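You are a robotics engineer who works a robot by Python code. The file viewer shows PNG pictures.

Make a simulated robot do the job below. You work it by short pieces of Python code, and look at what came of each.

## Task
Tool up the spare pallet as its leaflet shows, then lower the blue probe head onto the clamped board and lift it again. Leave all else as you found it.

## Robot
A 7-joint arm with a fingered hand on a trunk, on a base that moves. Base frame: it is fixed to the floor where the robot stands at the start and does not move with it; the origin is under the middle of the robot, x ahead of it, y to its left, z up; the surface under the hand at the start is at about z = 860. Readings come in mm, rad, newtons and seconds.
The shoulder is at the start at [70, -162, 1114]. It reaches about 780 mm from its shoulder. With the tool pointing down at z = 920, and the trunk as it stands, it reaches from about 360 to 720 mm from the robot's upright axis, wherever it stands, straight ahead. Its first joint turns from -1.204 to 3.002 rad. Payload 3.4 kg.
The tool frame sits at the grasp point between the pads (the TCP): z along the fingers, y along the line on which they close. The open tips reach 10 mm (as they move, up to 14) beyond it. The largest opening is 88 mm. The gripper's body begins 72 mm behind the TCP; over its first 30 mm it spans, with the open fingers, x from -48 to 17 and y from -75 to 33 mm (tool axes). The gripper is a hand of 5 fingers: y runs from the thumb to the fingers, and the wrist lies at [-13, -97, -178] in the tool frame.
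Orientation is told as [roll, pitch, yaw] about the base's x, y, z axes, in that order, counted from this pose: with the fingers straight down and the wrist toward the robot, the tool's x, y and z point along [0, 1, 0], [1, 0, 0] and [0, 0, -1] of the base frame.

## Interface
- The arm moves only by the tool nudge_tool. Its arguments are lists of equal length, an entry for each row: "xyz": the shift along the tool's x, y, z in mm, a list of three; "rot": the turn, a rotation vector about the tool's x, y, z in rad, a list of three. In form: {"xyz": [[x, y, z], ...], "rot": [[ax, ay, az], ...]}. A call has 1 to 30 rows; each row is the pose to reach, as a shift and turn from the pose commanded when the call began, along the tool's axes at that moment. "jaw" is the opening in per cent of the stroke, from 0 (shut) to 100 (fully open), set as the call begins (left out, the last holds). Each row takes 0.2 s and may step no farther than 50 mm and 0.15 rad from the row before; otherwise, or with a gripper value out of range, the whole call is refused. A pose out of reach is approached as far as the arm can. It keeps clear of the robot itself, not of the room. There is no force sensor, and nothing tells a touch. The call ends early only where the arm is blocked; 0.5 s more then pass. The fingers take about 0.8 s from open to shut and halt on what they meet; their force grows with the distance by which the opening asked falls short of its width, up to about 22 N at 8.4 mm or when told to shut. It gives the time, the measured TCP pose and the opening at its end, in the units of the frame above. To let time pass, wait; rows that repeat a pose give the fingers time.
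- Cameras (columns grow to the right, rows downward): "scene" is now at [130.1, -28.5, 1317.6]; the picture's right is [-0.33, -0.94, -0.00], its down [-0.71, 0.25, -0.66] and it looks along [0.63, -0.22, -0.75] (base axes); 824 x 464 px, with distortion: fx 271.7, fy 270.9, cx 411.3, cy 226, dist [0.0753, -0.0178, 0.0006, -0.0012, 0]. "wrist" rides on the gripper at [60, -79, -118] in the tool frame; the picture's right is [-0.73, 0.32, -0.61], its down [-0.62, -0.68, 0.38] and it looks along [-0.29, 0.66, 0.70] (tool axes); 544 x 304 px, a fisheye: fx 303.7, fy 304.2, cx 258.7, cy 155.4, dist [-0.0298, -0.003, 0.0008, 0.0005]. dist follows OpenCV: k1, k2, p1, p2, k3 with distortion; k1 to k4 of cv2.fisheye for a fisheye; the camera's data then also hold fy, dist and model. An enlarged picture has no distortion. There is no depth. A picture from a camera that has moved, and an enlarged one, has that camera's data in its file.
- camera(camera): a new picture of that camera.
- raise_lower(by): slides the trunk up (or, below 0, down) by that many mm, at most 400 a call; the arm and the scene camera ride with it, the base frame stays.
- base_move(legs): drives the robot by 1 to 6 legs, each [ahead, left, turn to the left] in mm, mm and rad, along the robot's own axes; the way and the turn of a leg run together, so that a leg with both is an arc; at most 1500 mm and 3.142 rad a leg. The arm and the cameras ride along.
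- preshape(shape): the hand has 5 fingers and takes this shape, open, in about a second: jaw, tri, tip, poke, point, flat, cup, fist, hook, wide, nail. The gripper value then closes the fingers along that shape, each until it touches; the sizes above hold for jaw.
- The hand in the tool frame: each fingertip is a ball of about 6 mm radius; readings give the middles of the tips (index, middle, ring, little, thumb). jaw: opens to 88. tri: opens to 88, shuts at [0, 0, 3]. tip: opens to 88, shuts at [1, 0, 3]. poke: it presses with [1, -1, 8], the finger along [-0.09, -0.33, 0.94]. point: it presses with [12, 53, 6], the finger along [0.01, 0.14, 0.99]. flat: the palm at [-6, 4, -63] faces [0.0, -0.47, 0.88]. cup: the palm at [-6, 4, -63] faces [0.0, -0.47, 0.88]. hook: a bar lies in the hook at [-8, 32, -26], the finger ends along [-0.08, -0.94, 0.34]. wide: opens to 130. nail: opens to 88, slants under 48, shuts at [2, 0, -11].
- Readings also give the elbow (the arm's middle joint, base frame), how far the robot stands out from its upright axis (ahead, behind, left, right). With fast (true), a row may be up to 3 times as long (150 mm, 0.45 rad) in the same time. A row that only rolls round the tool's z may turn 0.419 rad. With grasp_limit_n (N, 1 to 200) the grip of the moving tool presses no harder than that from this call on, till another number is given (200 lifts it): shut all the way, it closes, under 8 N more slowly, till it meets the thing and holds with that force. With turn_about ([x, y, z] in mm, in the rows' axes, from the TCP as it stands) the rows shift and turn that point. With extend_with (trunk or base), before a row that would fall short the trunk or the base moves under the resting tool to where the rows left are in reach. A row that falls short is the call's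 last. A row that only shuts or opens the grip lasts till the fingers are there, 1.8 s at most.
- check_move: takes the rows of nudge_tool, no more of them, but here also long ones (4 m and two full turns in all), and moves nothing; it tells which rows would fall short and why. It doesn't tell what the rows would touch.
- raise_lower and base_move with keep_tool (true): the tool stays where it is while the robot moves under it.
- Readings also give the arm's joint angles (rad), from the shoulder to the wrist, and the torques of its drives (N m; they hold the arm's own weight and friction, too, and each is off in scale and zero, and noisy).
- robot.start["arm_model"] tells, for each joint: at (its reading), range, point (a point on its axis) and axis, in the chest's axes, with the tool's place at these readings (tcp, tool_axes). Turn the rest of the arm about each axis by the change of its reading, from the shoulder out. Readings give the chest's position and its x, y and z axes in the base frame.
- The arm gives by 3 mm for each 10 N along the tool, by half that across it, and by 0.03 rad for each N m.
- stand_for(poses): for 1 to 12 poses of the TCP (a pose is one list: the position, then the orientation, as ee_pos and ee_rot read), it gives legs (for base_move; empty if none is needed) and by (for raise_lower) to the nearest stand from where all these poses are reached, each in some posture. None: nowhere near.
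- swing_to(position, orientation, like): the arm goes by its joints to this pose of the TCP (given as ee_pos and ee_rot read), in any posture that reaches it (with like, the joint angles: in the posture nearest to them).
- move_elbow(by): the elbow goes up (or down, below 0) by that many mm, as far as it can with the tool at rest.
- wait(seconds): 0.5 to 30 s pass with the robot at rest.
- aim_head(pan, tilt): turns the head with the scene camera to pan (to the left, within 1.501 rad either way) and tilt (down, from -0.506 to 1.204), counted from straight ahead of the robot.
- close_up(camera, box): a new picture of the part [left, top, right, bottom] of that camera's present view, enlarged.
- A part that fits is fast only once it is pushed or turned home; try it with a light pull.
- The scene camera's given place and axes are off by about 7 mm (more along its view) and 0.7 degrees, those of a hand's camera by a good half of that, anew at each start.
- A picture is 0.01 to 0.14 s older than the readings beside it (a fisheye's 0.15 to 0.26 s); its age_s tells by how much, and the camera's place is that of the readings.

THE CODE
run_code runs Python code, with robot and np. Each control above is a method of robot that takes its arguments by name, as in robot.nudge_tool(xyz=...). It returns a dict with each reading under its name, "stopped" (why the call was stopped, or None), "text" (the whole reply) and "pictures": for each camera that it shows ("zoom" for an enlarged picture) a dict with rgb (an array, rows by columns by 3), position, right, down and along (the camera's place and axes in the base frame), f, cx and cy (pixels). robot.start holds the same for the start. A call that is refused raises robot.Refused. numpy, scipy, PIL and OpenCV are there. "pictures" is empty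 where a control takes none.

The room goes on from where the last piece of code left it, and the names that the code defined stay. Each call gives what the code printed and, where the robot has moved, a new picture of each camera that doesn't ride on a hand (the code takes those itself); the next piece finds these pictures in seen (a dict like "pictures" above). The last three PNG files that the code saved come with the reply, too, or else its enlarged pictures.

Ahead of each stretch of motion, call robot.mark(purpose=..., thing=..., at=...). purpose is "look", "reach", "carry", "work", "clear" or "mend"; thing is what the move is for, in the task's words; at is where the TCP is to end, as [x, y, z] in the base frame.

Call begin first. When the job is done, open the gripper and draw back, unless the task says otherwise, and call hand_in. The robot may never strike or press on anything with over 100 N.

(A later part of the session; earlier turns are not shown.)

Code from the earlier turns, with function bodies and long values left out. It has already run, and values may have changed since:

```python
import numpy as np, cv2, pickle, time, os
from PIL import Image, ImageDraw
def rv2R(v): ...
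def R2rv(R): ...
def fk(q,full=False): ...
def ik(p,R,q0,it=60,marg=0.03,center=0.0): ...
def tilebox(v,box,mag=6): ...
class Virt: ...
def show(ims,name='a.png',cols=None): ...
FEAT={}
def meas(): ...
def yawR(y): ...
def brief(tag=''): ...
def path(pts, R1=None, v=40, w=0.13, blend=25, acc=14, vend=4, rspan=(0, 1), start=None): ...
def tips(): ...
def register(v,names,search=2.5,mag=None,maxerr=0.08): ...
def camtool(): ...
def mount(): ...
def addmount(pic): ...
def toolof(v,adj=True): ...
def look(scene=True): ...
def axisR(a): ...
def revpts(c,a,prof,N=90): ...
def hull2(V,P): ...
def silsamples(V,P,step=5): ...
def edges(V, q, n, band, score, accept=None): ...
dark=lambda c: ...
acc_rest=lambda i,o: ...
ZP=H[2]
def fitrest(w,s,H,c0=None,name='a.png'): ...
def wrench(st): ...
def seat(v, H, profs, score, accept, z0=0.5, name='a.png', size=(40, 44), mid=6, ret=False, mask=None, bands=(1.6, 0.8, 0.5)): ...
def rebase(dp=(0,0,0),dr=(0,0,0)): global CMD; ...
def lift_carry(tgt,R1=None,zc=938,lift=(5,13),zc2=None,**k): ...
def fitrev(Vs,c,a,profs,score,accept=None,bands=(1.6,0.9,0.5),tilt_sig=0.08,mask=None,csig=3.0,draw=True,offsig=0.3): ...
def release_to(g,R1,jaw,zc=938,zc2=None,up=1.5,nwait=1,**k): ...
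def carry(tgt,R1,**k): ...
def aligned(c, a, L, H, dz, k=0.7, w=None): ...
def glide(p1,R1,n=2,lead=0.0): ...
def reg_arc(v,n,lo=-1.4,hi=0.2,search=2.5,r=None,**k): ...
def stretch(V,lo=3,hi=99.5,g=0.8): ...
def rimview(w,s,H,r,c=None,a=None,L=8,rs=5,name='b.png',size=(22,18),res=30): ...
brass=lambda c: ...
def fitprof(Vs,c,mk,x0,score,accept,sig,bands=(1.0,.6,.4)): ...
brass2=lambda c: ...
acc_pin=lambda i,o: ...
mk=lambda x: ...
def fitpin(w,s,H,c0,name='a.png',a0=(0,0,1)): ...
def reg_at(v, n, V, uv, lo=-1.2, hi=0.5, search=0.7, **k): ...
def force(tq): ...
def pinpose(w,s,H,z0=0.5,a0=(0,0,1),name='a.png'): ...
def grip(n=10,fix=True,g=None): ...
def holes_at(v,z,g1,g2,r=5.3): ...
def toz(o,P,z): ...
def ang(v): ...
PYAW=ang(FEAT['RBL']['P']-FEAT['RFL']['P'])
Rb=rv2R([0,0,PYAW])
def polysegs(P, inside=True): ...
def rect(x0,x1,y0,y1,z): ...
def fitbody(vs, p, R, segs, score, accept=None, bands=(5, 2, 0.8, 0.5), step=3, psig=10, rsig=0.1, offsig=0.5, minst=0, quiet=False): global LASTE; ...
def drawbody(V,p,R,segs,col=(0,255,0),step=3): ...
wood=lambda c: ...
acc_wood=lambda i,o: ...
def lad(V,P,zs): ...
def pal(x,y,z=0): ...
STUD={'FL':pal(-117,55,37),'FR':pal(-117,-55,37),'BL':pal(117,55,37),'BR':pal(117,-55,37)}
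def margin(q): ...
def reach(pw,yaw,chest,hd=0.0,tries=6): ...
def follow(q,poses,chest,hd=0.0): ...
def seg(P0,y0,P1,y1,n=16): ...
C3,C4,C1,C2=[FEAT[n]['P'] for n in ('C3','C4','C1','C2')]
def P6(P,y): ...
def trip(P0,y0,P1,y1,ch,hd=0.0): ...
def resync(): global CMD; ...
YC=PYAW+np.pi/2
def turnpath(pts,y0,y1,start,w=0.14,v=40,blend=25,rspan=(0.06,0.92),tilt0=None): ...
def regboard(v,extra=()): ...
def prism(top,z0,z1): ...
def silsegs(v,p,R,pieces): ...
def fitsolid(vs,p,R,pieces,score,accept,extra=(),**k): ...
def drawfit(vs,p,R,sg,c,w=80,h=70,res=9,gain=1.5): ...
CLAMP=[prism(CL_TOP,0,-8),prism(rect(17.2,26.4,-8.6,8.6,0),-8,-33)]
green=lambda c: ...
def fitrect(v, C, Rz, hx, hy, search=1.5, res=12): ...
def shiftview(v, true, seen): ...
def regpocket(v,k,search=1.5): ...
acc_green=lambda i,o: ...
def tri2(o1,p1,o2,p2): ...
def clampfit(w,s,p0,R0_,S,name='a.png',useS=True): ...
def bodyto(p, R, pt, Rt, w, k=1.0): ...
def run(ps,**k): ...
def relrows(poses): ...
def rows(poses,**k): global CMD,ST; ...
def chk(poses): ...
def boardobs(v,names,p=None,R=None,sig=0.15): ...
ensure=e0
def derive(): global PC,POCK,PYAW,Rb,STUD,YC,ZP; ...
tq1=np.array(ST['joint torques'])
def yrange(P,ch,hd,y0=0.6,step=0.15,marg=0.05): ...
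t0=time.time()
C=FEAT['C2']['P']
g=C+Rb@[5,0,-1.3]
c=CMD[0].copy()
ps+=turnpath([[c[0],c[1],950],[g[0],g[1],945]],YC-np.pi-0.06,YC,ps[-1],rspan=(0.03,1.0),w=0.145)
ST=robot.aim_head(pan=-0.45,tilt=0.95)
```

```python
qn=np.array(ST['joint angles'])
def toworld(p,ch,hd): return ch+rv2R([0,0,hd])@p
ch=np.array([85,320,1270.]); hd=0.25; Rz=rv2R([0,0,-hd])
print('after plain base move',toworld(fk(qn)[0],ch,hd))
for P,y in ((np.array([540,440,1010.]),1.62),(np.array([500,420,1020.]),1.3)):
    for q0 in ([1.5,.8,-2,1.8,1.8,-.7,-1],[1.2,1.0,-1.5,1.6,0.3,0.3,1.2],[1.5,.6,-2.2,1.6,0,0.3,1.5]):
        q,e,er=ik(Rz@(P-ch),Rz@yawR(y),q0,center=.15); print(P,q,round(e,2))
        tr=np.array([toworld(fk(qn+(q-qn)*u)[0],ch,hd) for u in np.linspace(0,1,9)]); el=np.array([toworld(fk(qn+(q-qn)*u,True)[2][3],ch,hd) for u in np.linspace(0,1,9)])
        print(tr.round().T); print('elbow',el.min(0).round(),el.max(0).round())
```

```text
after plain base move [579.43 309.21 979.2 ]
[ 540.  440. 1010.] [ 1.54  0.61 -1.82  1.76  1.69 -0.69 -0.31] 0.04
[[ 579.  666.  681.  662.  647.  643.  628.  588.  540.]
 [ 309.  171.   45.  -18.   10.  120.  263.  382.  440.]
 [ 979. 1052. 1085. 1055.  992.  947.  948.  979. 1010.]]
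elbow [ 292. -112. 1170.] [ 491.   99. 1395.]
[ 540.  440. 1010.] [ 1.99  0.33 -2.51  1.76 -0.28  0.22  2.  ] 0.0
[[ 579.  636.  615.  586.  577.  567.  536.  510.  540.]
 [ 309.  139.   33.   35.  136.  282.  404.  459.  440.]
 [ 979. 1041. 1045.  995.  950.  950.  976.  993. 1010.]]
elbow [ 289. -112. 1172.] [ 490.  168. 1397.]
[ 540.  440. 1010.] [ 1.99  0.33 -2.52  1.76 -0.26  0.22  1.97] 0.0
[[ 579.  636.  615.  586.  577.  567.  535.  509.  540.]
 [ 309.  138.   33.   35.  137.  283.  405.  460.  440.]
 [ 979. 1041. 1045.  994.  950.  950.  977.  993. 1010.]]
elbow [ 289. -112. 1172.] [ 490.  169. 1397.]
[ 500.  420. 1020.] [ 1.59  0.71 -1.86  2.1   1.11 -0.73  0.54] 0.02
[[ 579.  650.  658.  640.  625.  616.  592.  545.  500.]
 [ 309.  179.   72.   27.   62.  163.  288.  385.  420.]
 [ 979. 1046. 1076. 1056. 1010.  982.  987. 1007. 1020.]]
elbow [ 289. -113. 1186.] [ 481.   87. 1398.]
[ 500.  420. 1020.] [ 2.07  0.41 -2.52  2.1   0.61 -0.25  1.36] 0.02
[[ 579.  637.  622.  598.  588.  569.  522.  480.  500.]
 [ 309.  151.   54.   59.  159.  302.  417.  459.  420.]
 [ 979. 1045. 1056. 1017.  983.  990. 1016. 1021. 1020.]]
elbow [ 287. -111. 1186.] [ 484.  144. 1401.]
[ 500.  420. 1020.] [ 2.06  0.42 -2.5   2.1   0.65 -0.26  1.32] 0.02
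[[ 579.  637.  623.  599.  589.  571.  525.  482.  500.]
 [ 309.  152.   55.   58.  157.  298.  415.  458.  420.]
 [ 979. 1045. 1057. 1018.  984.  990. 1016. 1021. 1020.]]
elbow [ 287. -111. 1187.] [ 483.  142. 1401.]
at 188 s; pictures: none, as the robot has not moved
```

```python
robot.mark(purpose='mend',thing='arm posture, on the way to the third green clamp',at=[545,445,1010])
ST=robot.raise_lower(by=37)
h=0.26; d=np.array([82-73.7,321-458.9]); ST=robot.base_move(legs=[[d@[np.cos(h),np.sin(h)],d@[-np.sin(h),np.cos(h)],-0.015]]); print(ST['text'])
try:
    ST=robot.swing_to(position=[545,445,1010],orientation=[0,0,1.5],like=[1.8,0.5,-2.2,1.8,1.0,-0.4,0.6]); print(ST['text'])
except robot.Refused as e: print('refused',e)
```

```text
t: 190.7
ee_pos: [580.5, 310.1, 981.5]
ee_rot: [-0.001, 0.002, 1.607]
width: 34.3
shape: tri
fingertips: [[8.0, 22.8, 3.7], [-6.5, 23.3, 3.4], [-21.0, -5.1, -47.8], [-31.0, -6.4, -51.4], [0.0, -22.5, 1.8]]
joint angles: [-1.152, 2.557, 0.419, 1.705, 0.059, 0.386, 1.391]
joint torques: [12.13, 1.44, 2.68, -0.82, 0.1, -0.01, -0.21]
elbow: [475.2, 89.3, 1361.3]
trunk travel left (down, up): [-761.0, 179.0]
robot x, y, heading: [81.7, 319.8, 0.251]
stands out: [533.0, 261.0, 261.0, 399.0]
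chest position: [85.9, 319.8, 1274.4]
chest axes: [[0.9684, 0.2495, -0.001], [-0.2495, 0.9684, 0.0013], [0.0013, -0.001, 1.0]]
head pan, tilt: [-0.449, 0.949]
t: 195.1
ee_pos: [544.9, 444.6, 1010.8]
ee_rot: [0.003, -0.001, 1.5]
width: 34.3
shape: tri
fingertips: [[8.0, 22.8, 3.7], [-6.5, 23.3, 3.4], [-21.0, -5.1, -47.8], [-31.0, -6.4, -51.4], [0.0, -22.5, 1.8]]
joint angles: [1.368, 0.625, -1.585, 1.789, 1.445, -0.833, -0.101]
joint torques: [11.56, -0.46, 4.93, 0.96, 0.01, 0.39, -0.24]
elbow: [485.1, 96.6, 1217.9]
trunk travel left (down, up): [-761.0, 179.0]
robot x, y, heading: [81.7, 319.8, 0.251]
stands out: [533.0, 261.0, 261.0, 381.0]
chest position: [84.2, 321.1, 1271.2]
chest axes: [[0.9683, 0.2496, -0.001], [-0.2496, 0.9683, 0.0014], [0.0013, -0.0011, 1.0]]
head pan, tilt: [-0.449, 0.949]
at 195 s; pictures: scene
```

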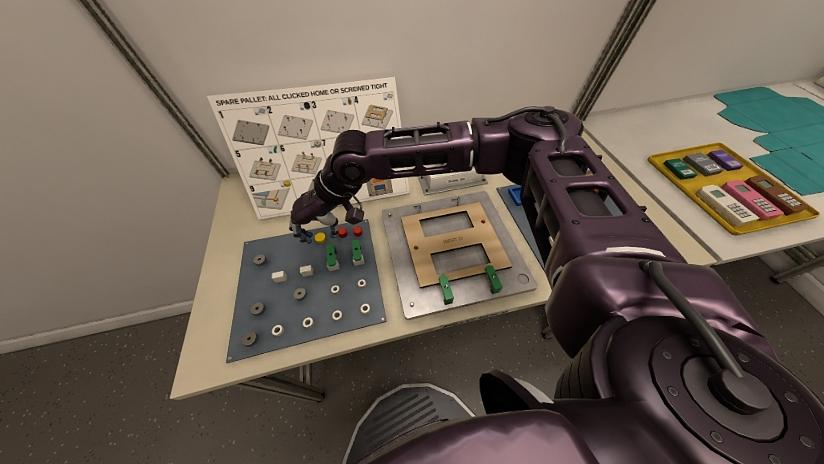

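```python
CMD=(np.array([545,445,1010.]),yawR(1.5))
w,s=look(); ims=register(s,['C1','C2','N1','N3','TAG']); show(ims,'b.png')
Vs=[]
for k in ('FL','FR'):
    S=STUD[k]; ensure(s,[S-[0,0,18]],38); Rn=rv2R([0,0,PYAW+np.pi])
    p,R,sg=fitsolid([s],S-[0,0,8],Rn,CLAMP,green,acc_green,bands=(2,1.2,.8,.5),rsig=0.03,psig=0.6); print(k,p-(S-[0,0,8]),R2rv(R@Rn.T)*1e3)
    V=Virt(s,S-[0,0,18],60,75,9,1.4); drawbody(V,S-[0,0,8],Rn,sg[0],step=2); V.poly(S+np.array(rect(16.7,27.5,-9.5,9.5,-37))@Rn.T,(0,255,255)); Vs.append(V)
show(Vs)
C=FEAT['C2']['P']; g=C+Rb@[5,0,-1.3]
robot.mark(purpose='reach',thing='third green clamp',at=g.tolist())
run(path([[g[0],g[1],935],g],yawR(YC),rspan=(0,.7))); brief(); print(ST['joint angles'])
w=look(False); register(w,['C2'],search=4); print('tool-g',toolof(w)[0]-g)
```

```text
w76 tool [ 545.2   445.96 1010.59] err [0.2  0.96 0.59] rerr [2.53 2.42 0.47]
s76 adj [ 0.12  0.02  0.06  0.17 -0.53  0.06] res {'C1': 0.0, 'C2': 0.01, 'N1': 0.06, 'N3': 0.07, 'TAG': 0.03}
body [433.96 205.11 903.2 ] rot mrad [  -11.7     -9.04 -3093.58] sd [0.25 0.12 0.48 4.95 6.88 2.41] n [112] med 0.03 off []
FL [ 0.89  0.33 -0.23] [-6.02  7.42 -0.3 ]
body [438.52  95.07 902.15] rot mrad [   43.49   -73.19 -3080.57] sd [0.23 0.2  0.48 4.49 5.83 3.47] n [160] med 0.09 off []
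FR [ 0.15  0.19 -1.28] [-46.79 -29.35  11.59]
 t 196.7 pos [574.3 452.7 894.7] rot [-0.001, -0.004, 1.613] err [ 0.97  1.08 -0.93] rerr [ 4.04 -0.82 -6.08] w 34.3 
[1.138, 0.475, -1.59, 1.365, 1.607, -0.719, -0.634]
w77 tool [574.07 452.52 893.4 ] err [ 0.74  0.89 -2.23] rerr [ 2.24 -0.97 -4.21]
w77 adj [ 0.08 -0.01  0.02  0.01 -0.12 -0.08] res {'C2': 0.01}
tool-g [ 0.84  0.88 -2.2 ]
at 197 s; pictures: scene, b.png, a.png
```

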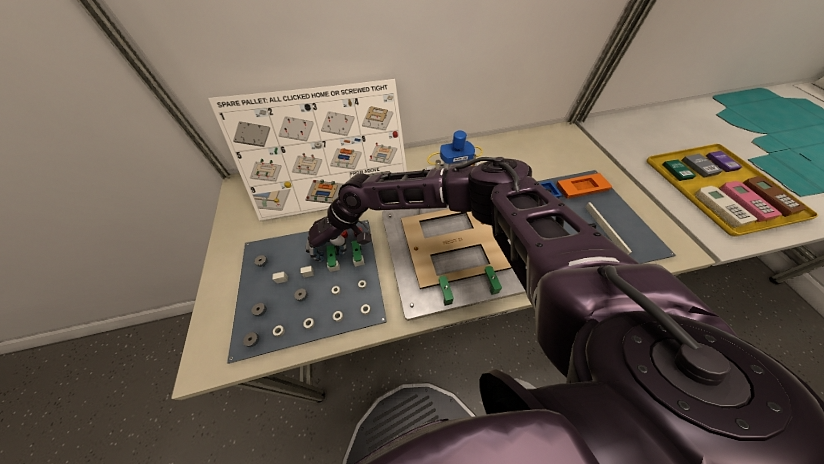

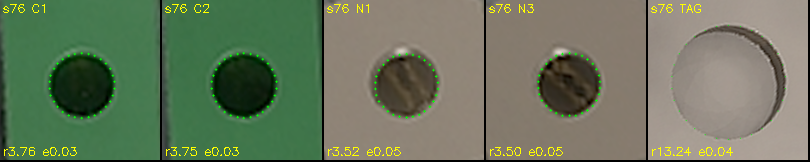

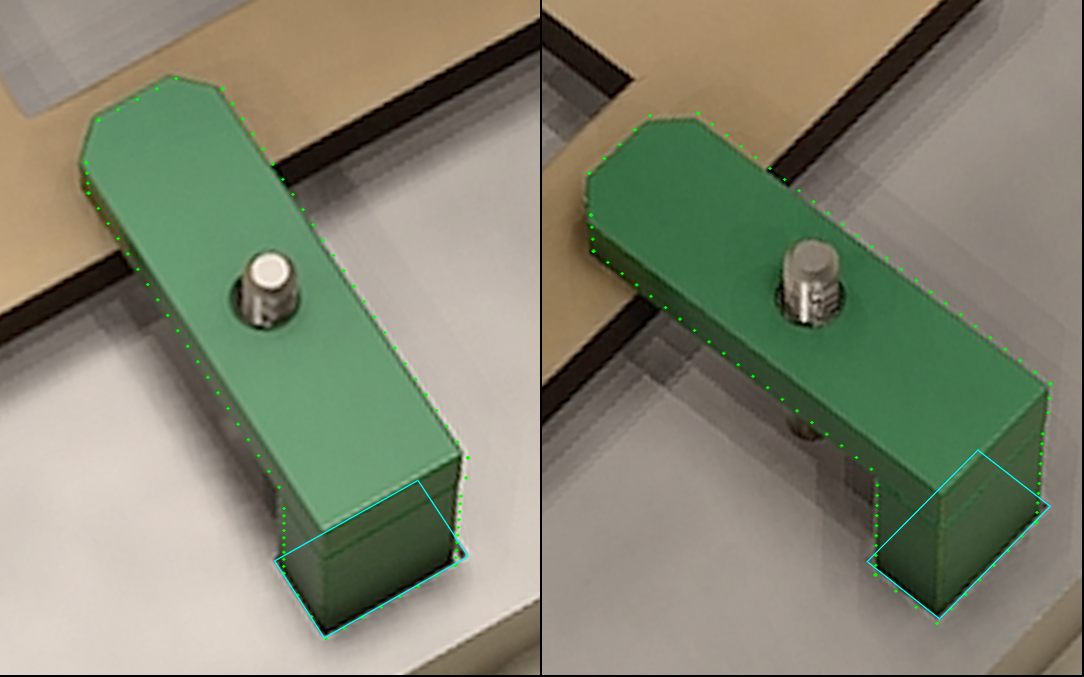

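```python
rows([(CMD[0]+[-0.5,-0.6,1.6],CMD[1])]); rows([CMD],jaw=0,grasp_limit_n=12); brief(); print(ST['fingertips'])
S=STUD['BL']; tgt=S+Rb@[5,0.5,8+4-1.0]
robot.mark(purpose='carry',thing='third green clamp to the back left stud',at=(S+Rb@[5,0,-8]).tolist())
c=CMD[0].copy(); ps=[(c+[0,0,5],CMD[1]),(c+[0,0,16],CMD[1])]
ps+=path([[c[0],c[1],956],[tgt[0],tgt[1],956],tgt],yawR(YC-0.03),start=ps[-1]); run(ps); brief(); print(ST['fingertips'],ST['joint angles'])
w,s=look(); tilebox(w,[0,20,300,300],mag=3.5); regboard(w); register(s,['C1','N1','N3','TAG'])
Image.fromarray(w['pic']['rgb']).resize((1088,608),Image.LANCZOS).save('w.png')
pc_,Rc_,Rn=clampfit(w,s,toolof(w)[0]+toolof(w)[1]@[5.5,-1.5,-1],Rb,S)
```

```text
t 199.0 pos [573.3 450.9 897.1] rot [-0.001, -0.004, 1.613] err [ 0.47 -0.12 -0.13] rerr [ 4.04 -0.82 -6.08] w 12.6 
[[8.1, 8.9, 3.1], [-6.9, 10.4, 3.0], [-21.0, -5.7, -50.2], [-29.0, -5.9, -55.1], [0.1, -15.9, 2.1]]
 t 202.1 pos [674.6 216.8 922.2] rot [0.002, -0.002, 1.591] err [ 2.6  -0.02 -0.23] rerr [1.96 2.04 1.93] w 11.4 
[[8.3, 9.1, 3.4], [-6.9, 10.4, 3.0], [-21.5, -2.4, -54.2], [-31.9, -5.3, -58.8], [1.4, -15.7, 1.1]] [1.107, 0.798, -1.349, 0.993, 2.026, -1.105, -1.401]
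w78 tool [674.9  216.43 921.56] err [ 2.91 -0.39 -0.86] rerr [1.56 2.04 4.87]
w78 board adj [-1.86  0.6   1.13 -0.01  0.22  0.  ] 138
s78 adj [ 0.08  0.02  0.11  0.14 -0.44  0.02] res {'C1': 0.01, 'N1': 0.07, 'N3': 0.11, 'TAG': 0.03}
body [668.54 215.51 922.58] rot mrad [-29.06 -18.06  50.05] sd [0.13 0.3  0.41 8.28 7.27 6.67] n [85] med 0.05 off [-0. -0.  0.]
body [669.02 213.77 922.  ] rot mrad [-23.8   14.72  63.04] sd [0.82 0.21 1.02 6.47 4.46 2.26] n [82, 82] med 0.06 off [-0.63  1.46  0.87]
miss 0.51 [-1.68 -2.47] angle 45 wrist alone [ 0.88  1.29 -1.45]
rot err [-24.15  14.14  14.77] hole bottom - stud top [ 0.52 -2.05  4.6 ] heel [ 0.15 -2.34 16.27] in tool [ 5.43 -2.69 -1.34]
at 202 s; pictures: scene, w.png, a.png
```

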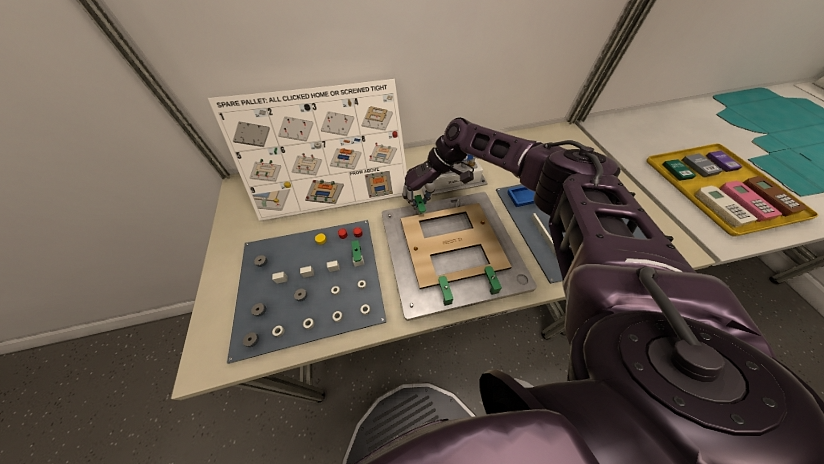

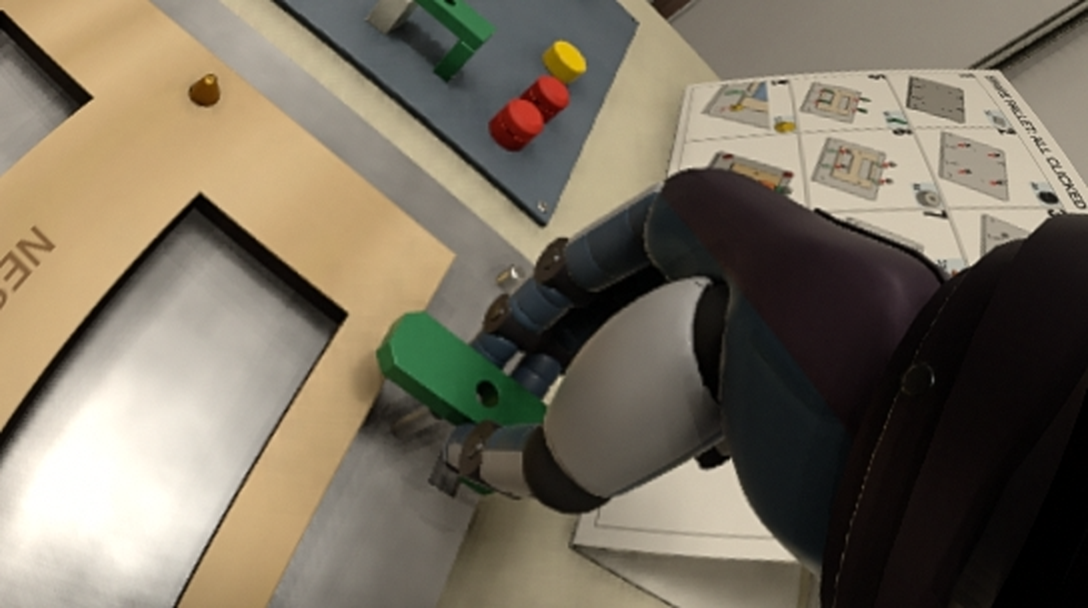

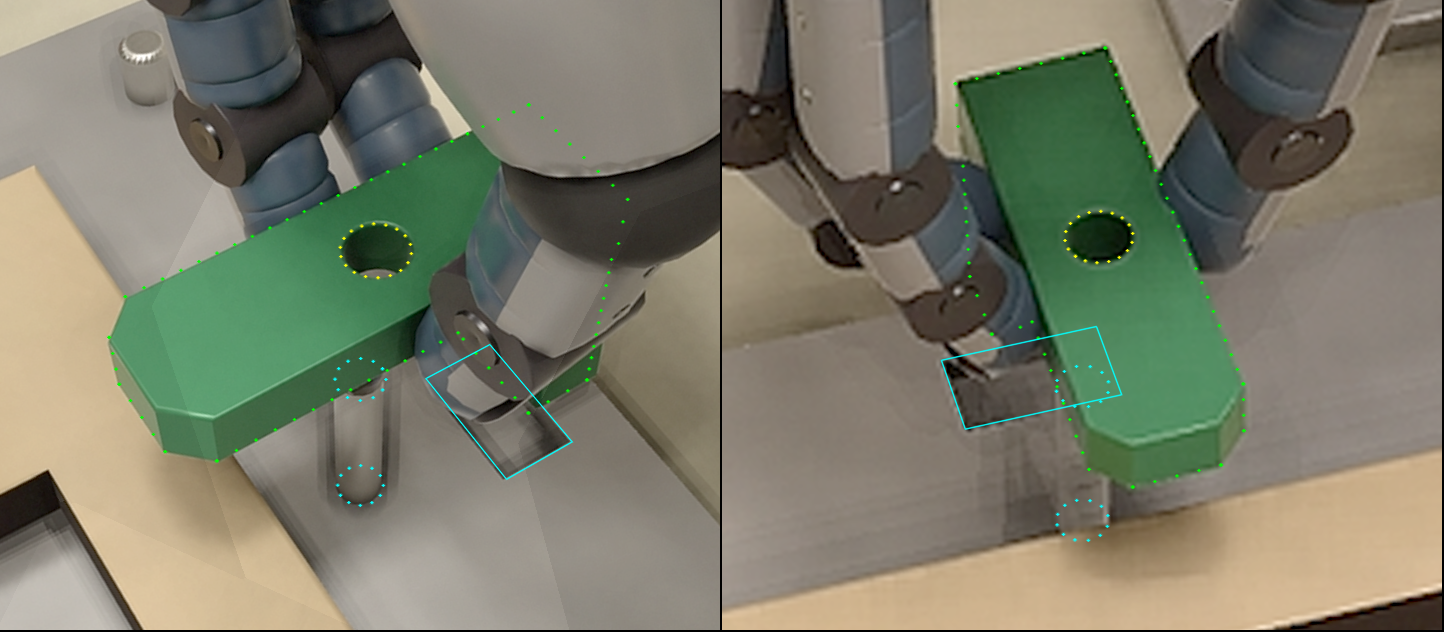

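```python
def thread_clamp(pc_,Rc_,Rn,S,w):
    global tq1
    p1,R1=bodyto(pc_,Rc_,S+[0,0,8+2.5],Rn,w)
    ps=glide(p1,R1,2,0.5)+[(p1-[0,0,z],R1) for z in (1.5,3.5,6.5,10)]
    tq1=np.array(ST['joint torques']); run(ps); brief(); print('F',force(tq1))
def relook(S,Rn,it=(5.4,-2,-1.2),names=('C1','N1','N3','TAG')):
    w,s=look(); tilebox(w,[0,20,300,300],mag=3.5); regboard(w); register(s,names)
    p,R,Rn=clampfit(w,s,toolof(w)[0]+toolof(w)[1]@it,Rn,S); print('top over pallet',p[2]-ZP); return w,s,p,R
thread_clamp(pc_,Rc_,Rn,S,w); w,s,pc_,Rc_=relook(S,Rn)
```

```text
t 203.7 pos [671.8 218.1 910.9] rot [-0.018, -0.025, 1.578] err [ 0.37 -0.53  0.43] rerr [ 1.03 -3.59  3.43] w 11.3 
F [ 0.02 -0.95 -0.51]
w79 tool [671.62 218.53 909.78] err [ 0.19 -0.1  -0.69] rerr [ 2.31 -2.14  3.97]
w79 board adj [ 0.37 -0.36  1.79 -1.11 -0.7  -1.39] 125
s79 adj [ 0.1  -0.01  0.04  0.06 -0.42 -0.03] res {'C1': 0.01, 'N1': 0.11, 'N3': 0.1, 'TAG': 0.03}
body [667.64 216.48 911.47] rot mrad [-11.55 -35.24  31.89] sd [0.14 0.3  0.4  8.37 7.31 7.13] n [83] med 0.03 off [-0. -0.  0.]
body [666.47 215.3  910.44] rot mrad [-15.34 -26.9   40.17] sd [0.81 0.21 1.01 6.18 3.8  2.34] n [81, 69] med 0.05 off [1.15 1.03 1.3 ]
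miss 1.92 [-0.63 -0.88] angle 45 wrist alone [ 0.98  0.78 -0.2 ]
rot err [-14.68 -27.26  -8.1 ] hole bottom - stud top [-0.15 -0.49 -7.76] heel [ 0.53 -1.04  4.84] in tool [ 5.54 -2.22 -0.3 ]
top over pallet 37.23580034243355
at 204 s; pictures: scene, a.png
```

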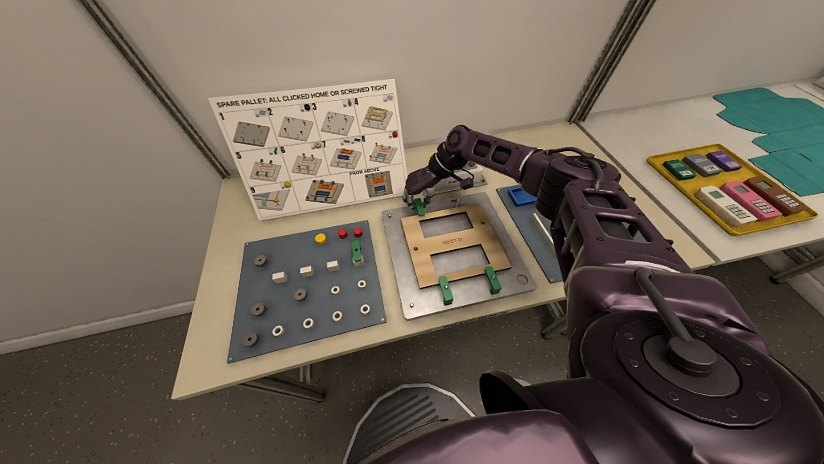

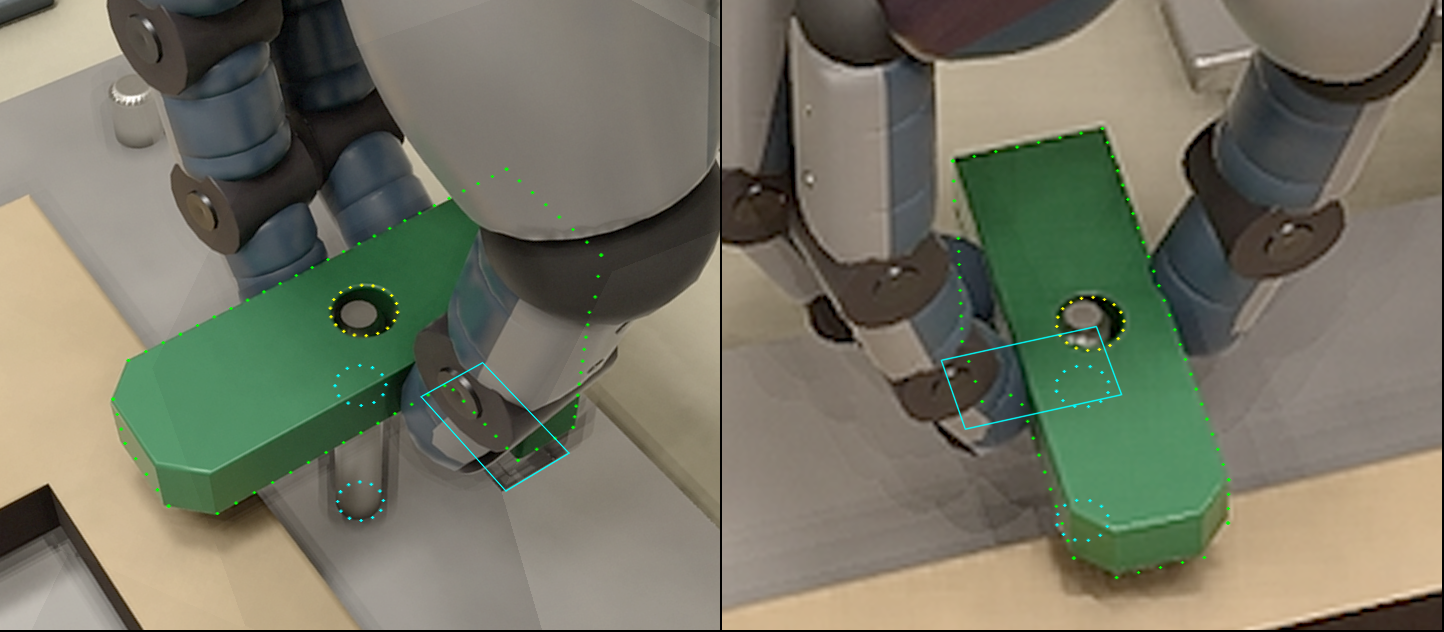

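```python
def home_clamp(pc_,Rc_,Rn,S,w,k=0.8):
    p1,R1=bodyto(pc_,Rc_,np.array([S[0],S[1],pc_[2]-1.5]),Rn,w,k)
    dz=pc_[2]-1.5-(ZP+29)
    rows(glide(p1,R1,1)+[(p1-[0,0,z],R1) for z in (dz*.3,dz*.6,dz,dz+2)]); brief(); print('F',force(tq1))
home_clamp(pc_,Rc_,Rn,S,w); w,s,pc_,Rc_=relook(S,Rn)
```

```text
t 204.8 pos [671.8 219.7 901.9] rot [0.007, -0.04, 1.574] err [0.03 0.66 1.75] rerr [ 4.12 -0.31 -6.32] w 11.4 
F [ 0.81 -0.01 -3.44]
w80 tool [672.27 219.02 901.05] err [ 0.49 -0.02  0.91] rerr [ 3.51 -0.54 -4.58]
w80 board adj [ 0.26 -0.47  1.28 -0.    1.08 -0.43] 124
s80 adj [ 0.13  0.03  0.05  0.18 -0.52 -0.09] res {'C1': 0.02, 'N1': 0.2, 'N3': 0.09, 'TAG': 0.02}
body [667.75 217.41 901.7 ] rot mrad [ 64.47 -62.49 -10.83] sd [0.16 0.36 0.45 9.69 8.86 8.22] n [77] med 0.07 off [-0. -0.  0.]
body [668.07 215.68 902.37] rot mrad [15.32 15.75 45.02] sd [ 0.86  0.23  1.09 19.46  4.1   3.07] n [68, 68] med 0.06 off [-0.54  1.66 -0.23]
miss 0.05 [-2.41 -2.09] angle 45 wrist alone [ 0.98  1.44 -2.27]
rot err [14.93 16.12 -3.25] hole bottom - stud top [ -0.39   0.01 -15.46] heel [-0.79  0.31 -3.79] in tool [ 5.7  -2.47 -1.75]
top over pallet 29.53490622416382
at 205 s; pictures: scene, a.png
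```

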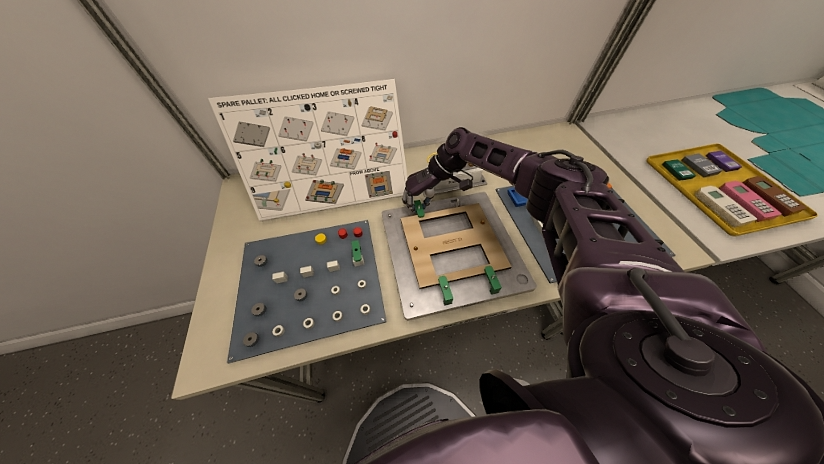

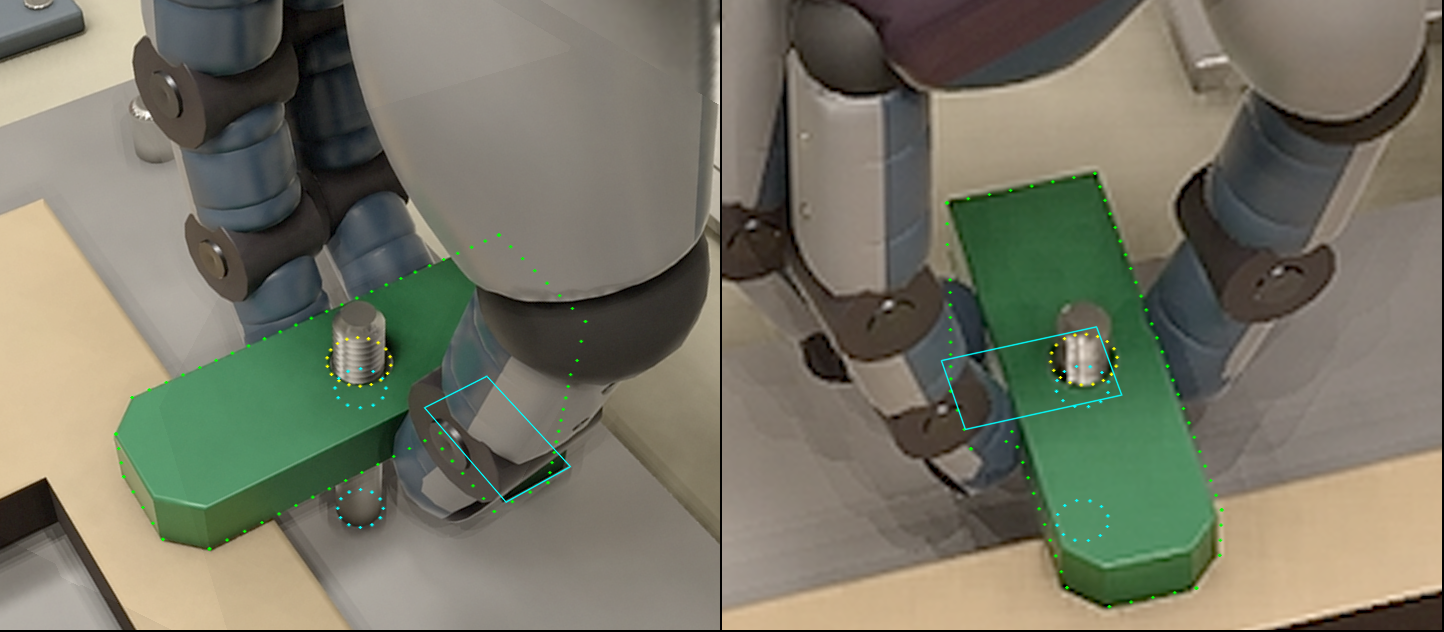

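```python
C=FEAT['C1']['P']; g=C+Rb@[4.4,-0.6,-0.6]
robot.mark(purpose='reach',thing='fourth green clamp',at=g.tolist())
release_to(g,yawR(YC),38,zc=945,zc2=935,up=2.5); w=look(False); register(w,['C1'],search=4); e=(toolof(w)[0]+meas()[0])/2-(C+Rb@[5,0,-1.0]); print('tool-g',e)
if np.linalg.norm(e)>1.6: rows([(CMD[0]-e*0.8,CMD[1])])
rows([CMD],jaw=0,grasp_limit_n=12); brief(); print(ST['fingertips'])
S=STUD['BR']; tgt=S+Rb@[4,2,8+4-1.0]
robot.mark(purpose='carry',thing='fourth green clamp to the back right stud',at=(S+Rb@[5,0,-8]).tolist())
c=CMD[0].copy(); ps=[(c+[0,0,5],CMD[1]),(c+[0,0,16],CMD[1])]
ps+=path([[c[0],c[1],958],[tgt[0],tgt[1],958],tgt],yawR(YC-0.04),start=ps[-1]); run(ps); brief(); print(ST['fingertips'],ST['joint angles'])
w,s,pc_,Rc_=relook(S,Rb,names=('N1','N2','N3','N4','TAG'))
```

```text
at grasp t 207.7 pos [576.4 391.1 897.3] rot [0.003, -0.001, 1.62] err [ 0.71 -0.01  1.  ] rerr [0.85 3.05 0.93] w 34.3 
w81 tool [576.54 390.41 896.98] err [ 0.85 -0.7   0.68] rerr [ 2.02  2.47 -0.31]
w81 adj [-0.68 -0.12 -0.33 -0.5   0.98  0.51] res {'C1': 0.08}
tool-g [-0.21 -1.06  1.03]
 t 209.5 pos [576.5 390.9 897.5] rot [0.003, -0.001, 1.62] err [ 0.81 -0.21  1.2 ] rerr [0.85 3.05 0.93] w 12.5 
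[[7.5, 12.2, 3.1], [-8.2, 10.7, 4.2], [-21.5, -6.5, -51.2], [-29.8, -7.1, -54.9], [1.5, -13.5, 2.3]]
 t 213.0 pos [678.  109.1 922.2] rot [0.004, 0.0, 1.58] err [ 1.77  0.72 -0.23] rerr [-0.03  4.    0.92] w 12.1 
[[7.1, 10.5, 3.1], [-8.2, 10.7, 4.2], [-20.5, -5.9, -55.0], [-31.2, -5.3, -58.8], [-0.7, -14.6, 1.2]] [1.098, 0.867, -1.311, 0.721, 2.124, -1.292, -1.693]
w82 tool [677.93 108.68 919.81] err [ 1.7   0.29 -2.62] rerr [-0.37  2.02  0.79]
w82 board adj [-1.09 -1.18  1.1   0.07  1.45 -1.26] 198
s82 adj [ 0.07 -0.01  0.14  0.11 -0.56 -0.04] res {'N1': 0.15, 'N2': 0.14, 'N3': 0.07, 'N4': 0.04, 'TAG': 0.02}
body [673.55 107.62 919.47] rot mrad [-43.99  19.04 -35.26] sd [0.13 0.28 0.38 7.83 6.8  6.97] n [96] med 0.04 off [-0. -0.  0.]
body [675.2  106.57 919.4 ] rot mrad [-39.47  46.59 -20.89] sd [0.78 0.38 0.96 6.74 3.57 2.42] n [87, 83] med 0.06 off [-0.97  0.64  0.55]
miss 0.28 [-0.53 -1.51] angle 52 wrist alone [-0.61  0.66 -0.96]
rot err [-40.59  45.63 -69.15] hole bottom - stud top [1.45 0.46 1.02] heel [ 0.27 -2.06 12.05] in tool [ 2.61 -0.44  0.4 ]
top over pallet 45.996832827756066
at 213 s; pictures: scene, a.png
```

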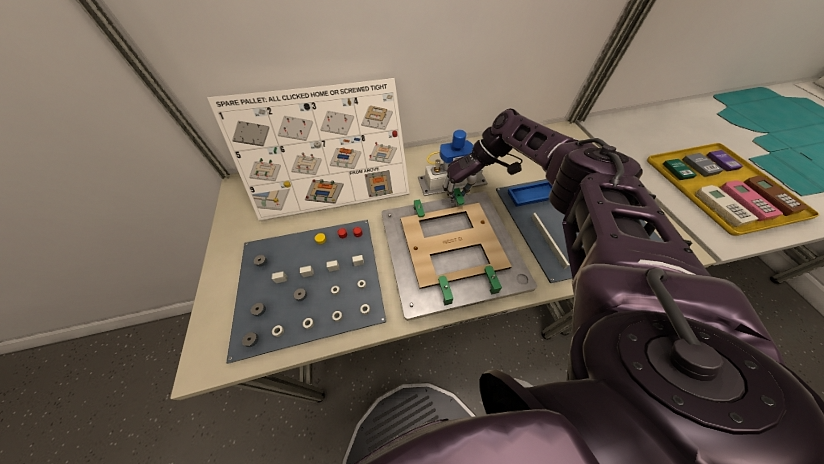

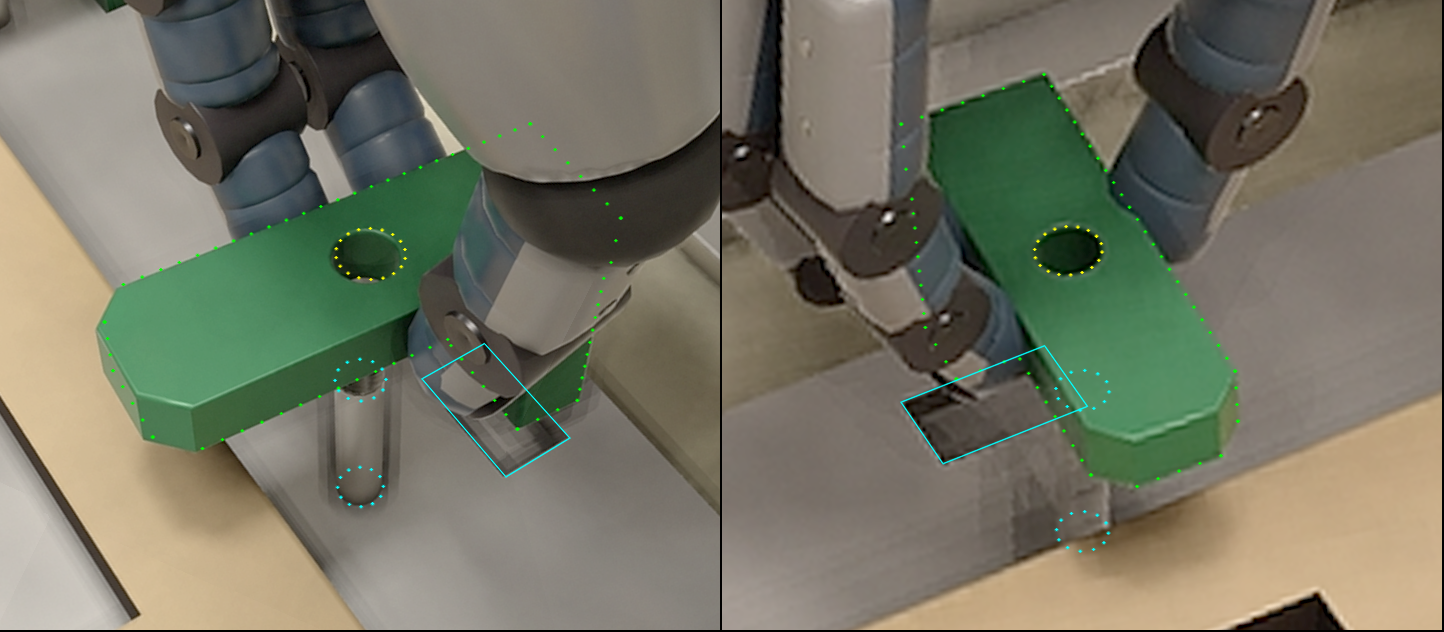

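```python
Rn=Rb; pc2=pc_+[-0.3,0.1,0]
p1,R1=bodyto(pc2,Rc_,S+[0,0,8+1.5],Rn,w,0.9)
ps=glide(p1,R1,2,0.3)+[(p1-[0,0,z],R1) for z in (1.5,3.5,6,9)]
tq1=np.array(ST['joint torques']); run(ps); brief(); print('F',force(tq1),ST['joint angles'])
w,s,pc_,Rc_=relook(S,Rb,it=(3,-0.5,0.3),names=('N1','N2','N3','N4','TAG'))
```

```text
t 214.6 pos [675.  108.1 913.3] rot [-0.044, -0.029, 1.643] err [ 0.34  0.43 -0.76] rerr [-5.75 -1.93  0.89] w 11.7 
F [-2.92 -0.22  0.42] [1.063, 0.867, -1.278, 0.705, 2.143, -1.3, -1.803]
w83 tool [675.73 107.7  913.25] err [ 1.07  0.03 -0.82] rerr [-4.19  0.47 -0.63]
w83 board adj [-0.87 -0.53  0.35 -0.44 -0.37 -0.06] 196
s83 adj [ 0.09 -0.    0.1   0.12 -0.58 -0.07] res {'N1': 0.15, 'N2': 0.11, 'N3': 0.06, 'N4': 0.04, 'TAG': 0.01}
body [671.89 106.88 912.07] rot mrad [-23.89  -8.75  95.  ] sd [0.11 0.3  0.39 8.09 6.04 7.11] n [95] med 0.04 off [-0. -0.  0.]
body [672.1  105.64 912.52] rot mrad [-58.74  18.85 119.41] sd [0.83 0.42 1.03 7.88 3.89 2.53] n [90, 66] med 0.07 off [-0.43  0.74  0.45]
miss 0.10 [-0.64 -1.18] angle 55 wrist alone [ 0.46  0.89 -1.34]
rot err [-59.16  17.42  71.15] hole bottom - stud top [-1.03 -0.68 -5.99] heel [-1.55 -0.63  5.56] in tool [ 3.55 -0.88 -0.02]
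top over pallet 38.985058657400145
at 215 s; pictures: scene, a.png
```

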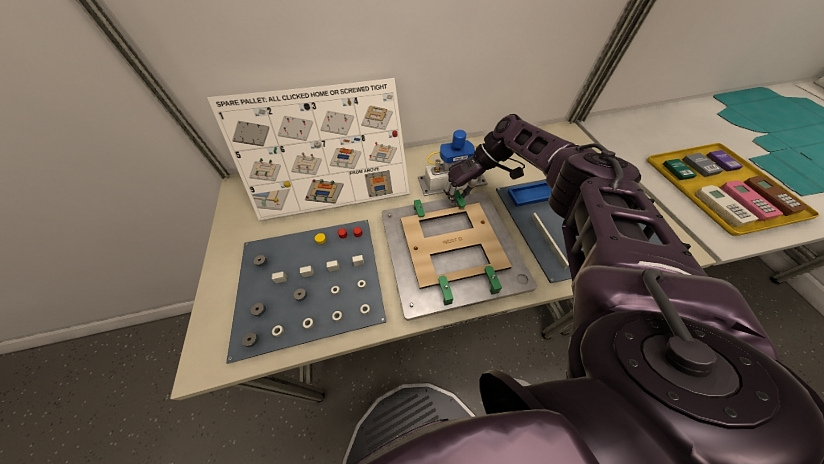

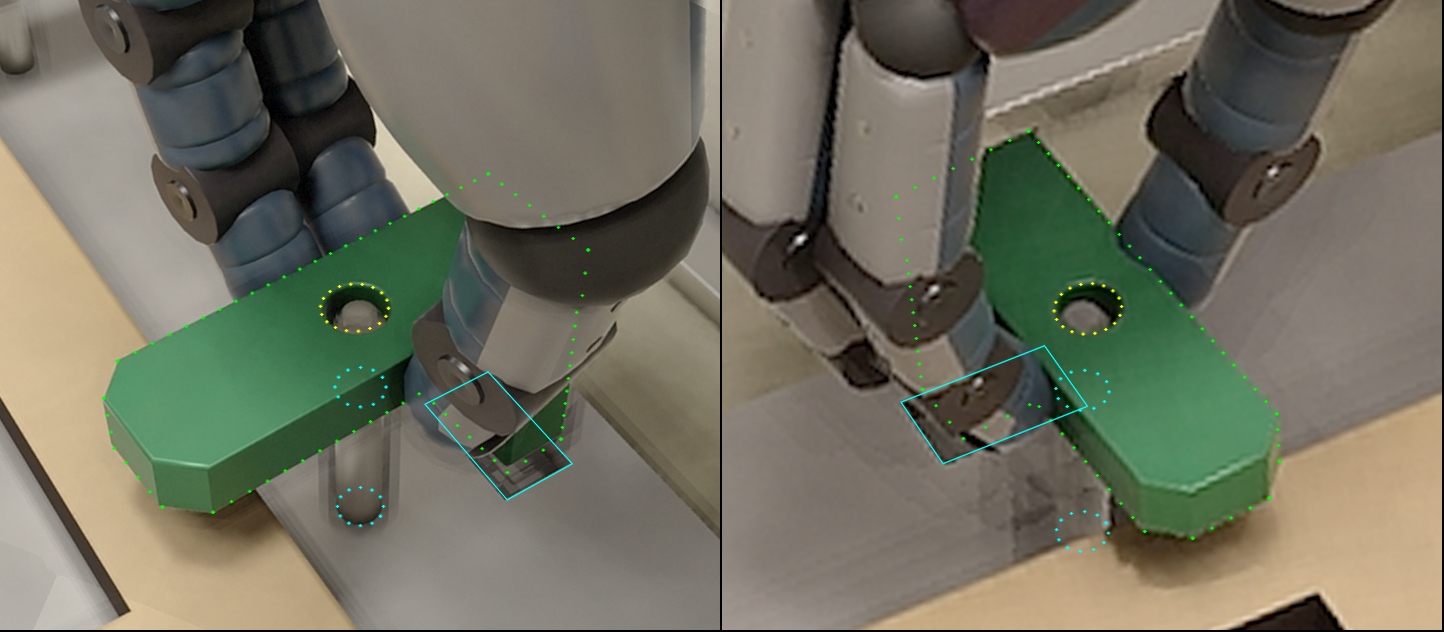

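```python
p1,R1=bodyto(pc_,Rc_,np.array([S[0],S[1],pc_[2]-3.0]),Rn,w,0.85)
dz=pc_[2]-3.0-(ZP+29)
rows(glide(p1,R1,2,0.3)+[(p1-[0,0,z],R1) for z in (dz*.3,dz*.6,dz,dz+1.5)]); brief(); print('F',force(tq1))
w,s,pc_,Rc_=relook(S,Rb,it=(3.5,-0.9,-0.5),names=('N1','N2','N3','N4','TAG'))
```

```text
t 216.1 pos [675.8 107.  903.8] rot [-0.06, -0.085, 1.581] err [ 0.17 -0.65  1.12] rerr [ 0.52 -0.6  -1.64] w 12.1 
F [-0.78 -1.09 -3.28]
w84 tool [676.48 107.27 903.95] err [ 0.85 -0.39  1.27] rerr [ 0.65 -2.88 -1.78]
w84 board adj [-0.06 -0.03  0.19 -0.31  1.58 -0.49] 186
s84 adj [ 0.12  0.01  0.07  0.17 -0.59 -0.04] res {'N1': 0.18, 'N2': 0.1, 'N3': 0.06, 'N4': 0.02, 'TAG': 0.02}
body [672.87 107.45 902.1 ] rot mrad [ 53.7  -41.4   -6.39] sd [ 0.15  0.35  0.46 19.28 14.28 11.95] n [85] med 0.04 off [-0. -0.  0.]
body [672.98 105.77 903.56] rot mrad [ 3.3  -2.99 26.5 ] sd [0.82 0.43 1.08 8.19 4.08 2.33] n [81, 78] med 0.05 off [-0.41  1.07 -0.4 ]
miss 0.37 [-1.38 -1.05] angle 55 wrist alone [ 0.68  1.41 -2.14]
rot err [  3.37  -2.91 -21.78] hole bottom - stud top [ -0.12  -0.13 -15.19] heel [-0.02 -0.52 -3.13] in tool [ 4.08 -1.08 -0.57]
top over pallet 29.801998582352667
at 216 s; pictures: scene, a.png
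```

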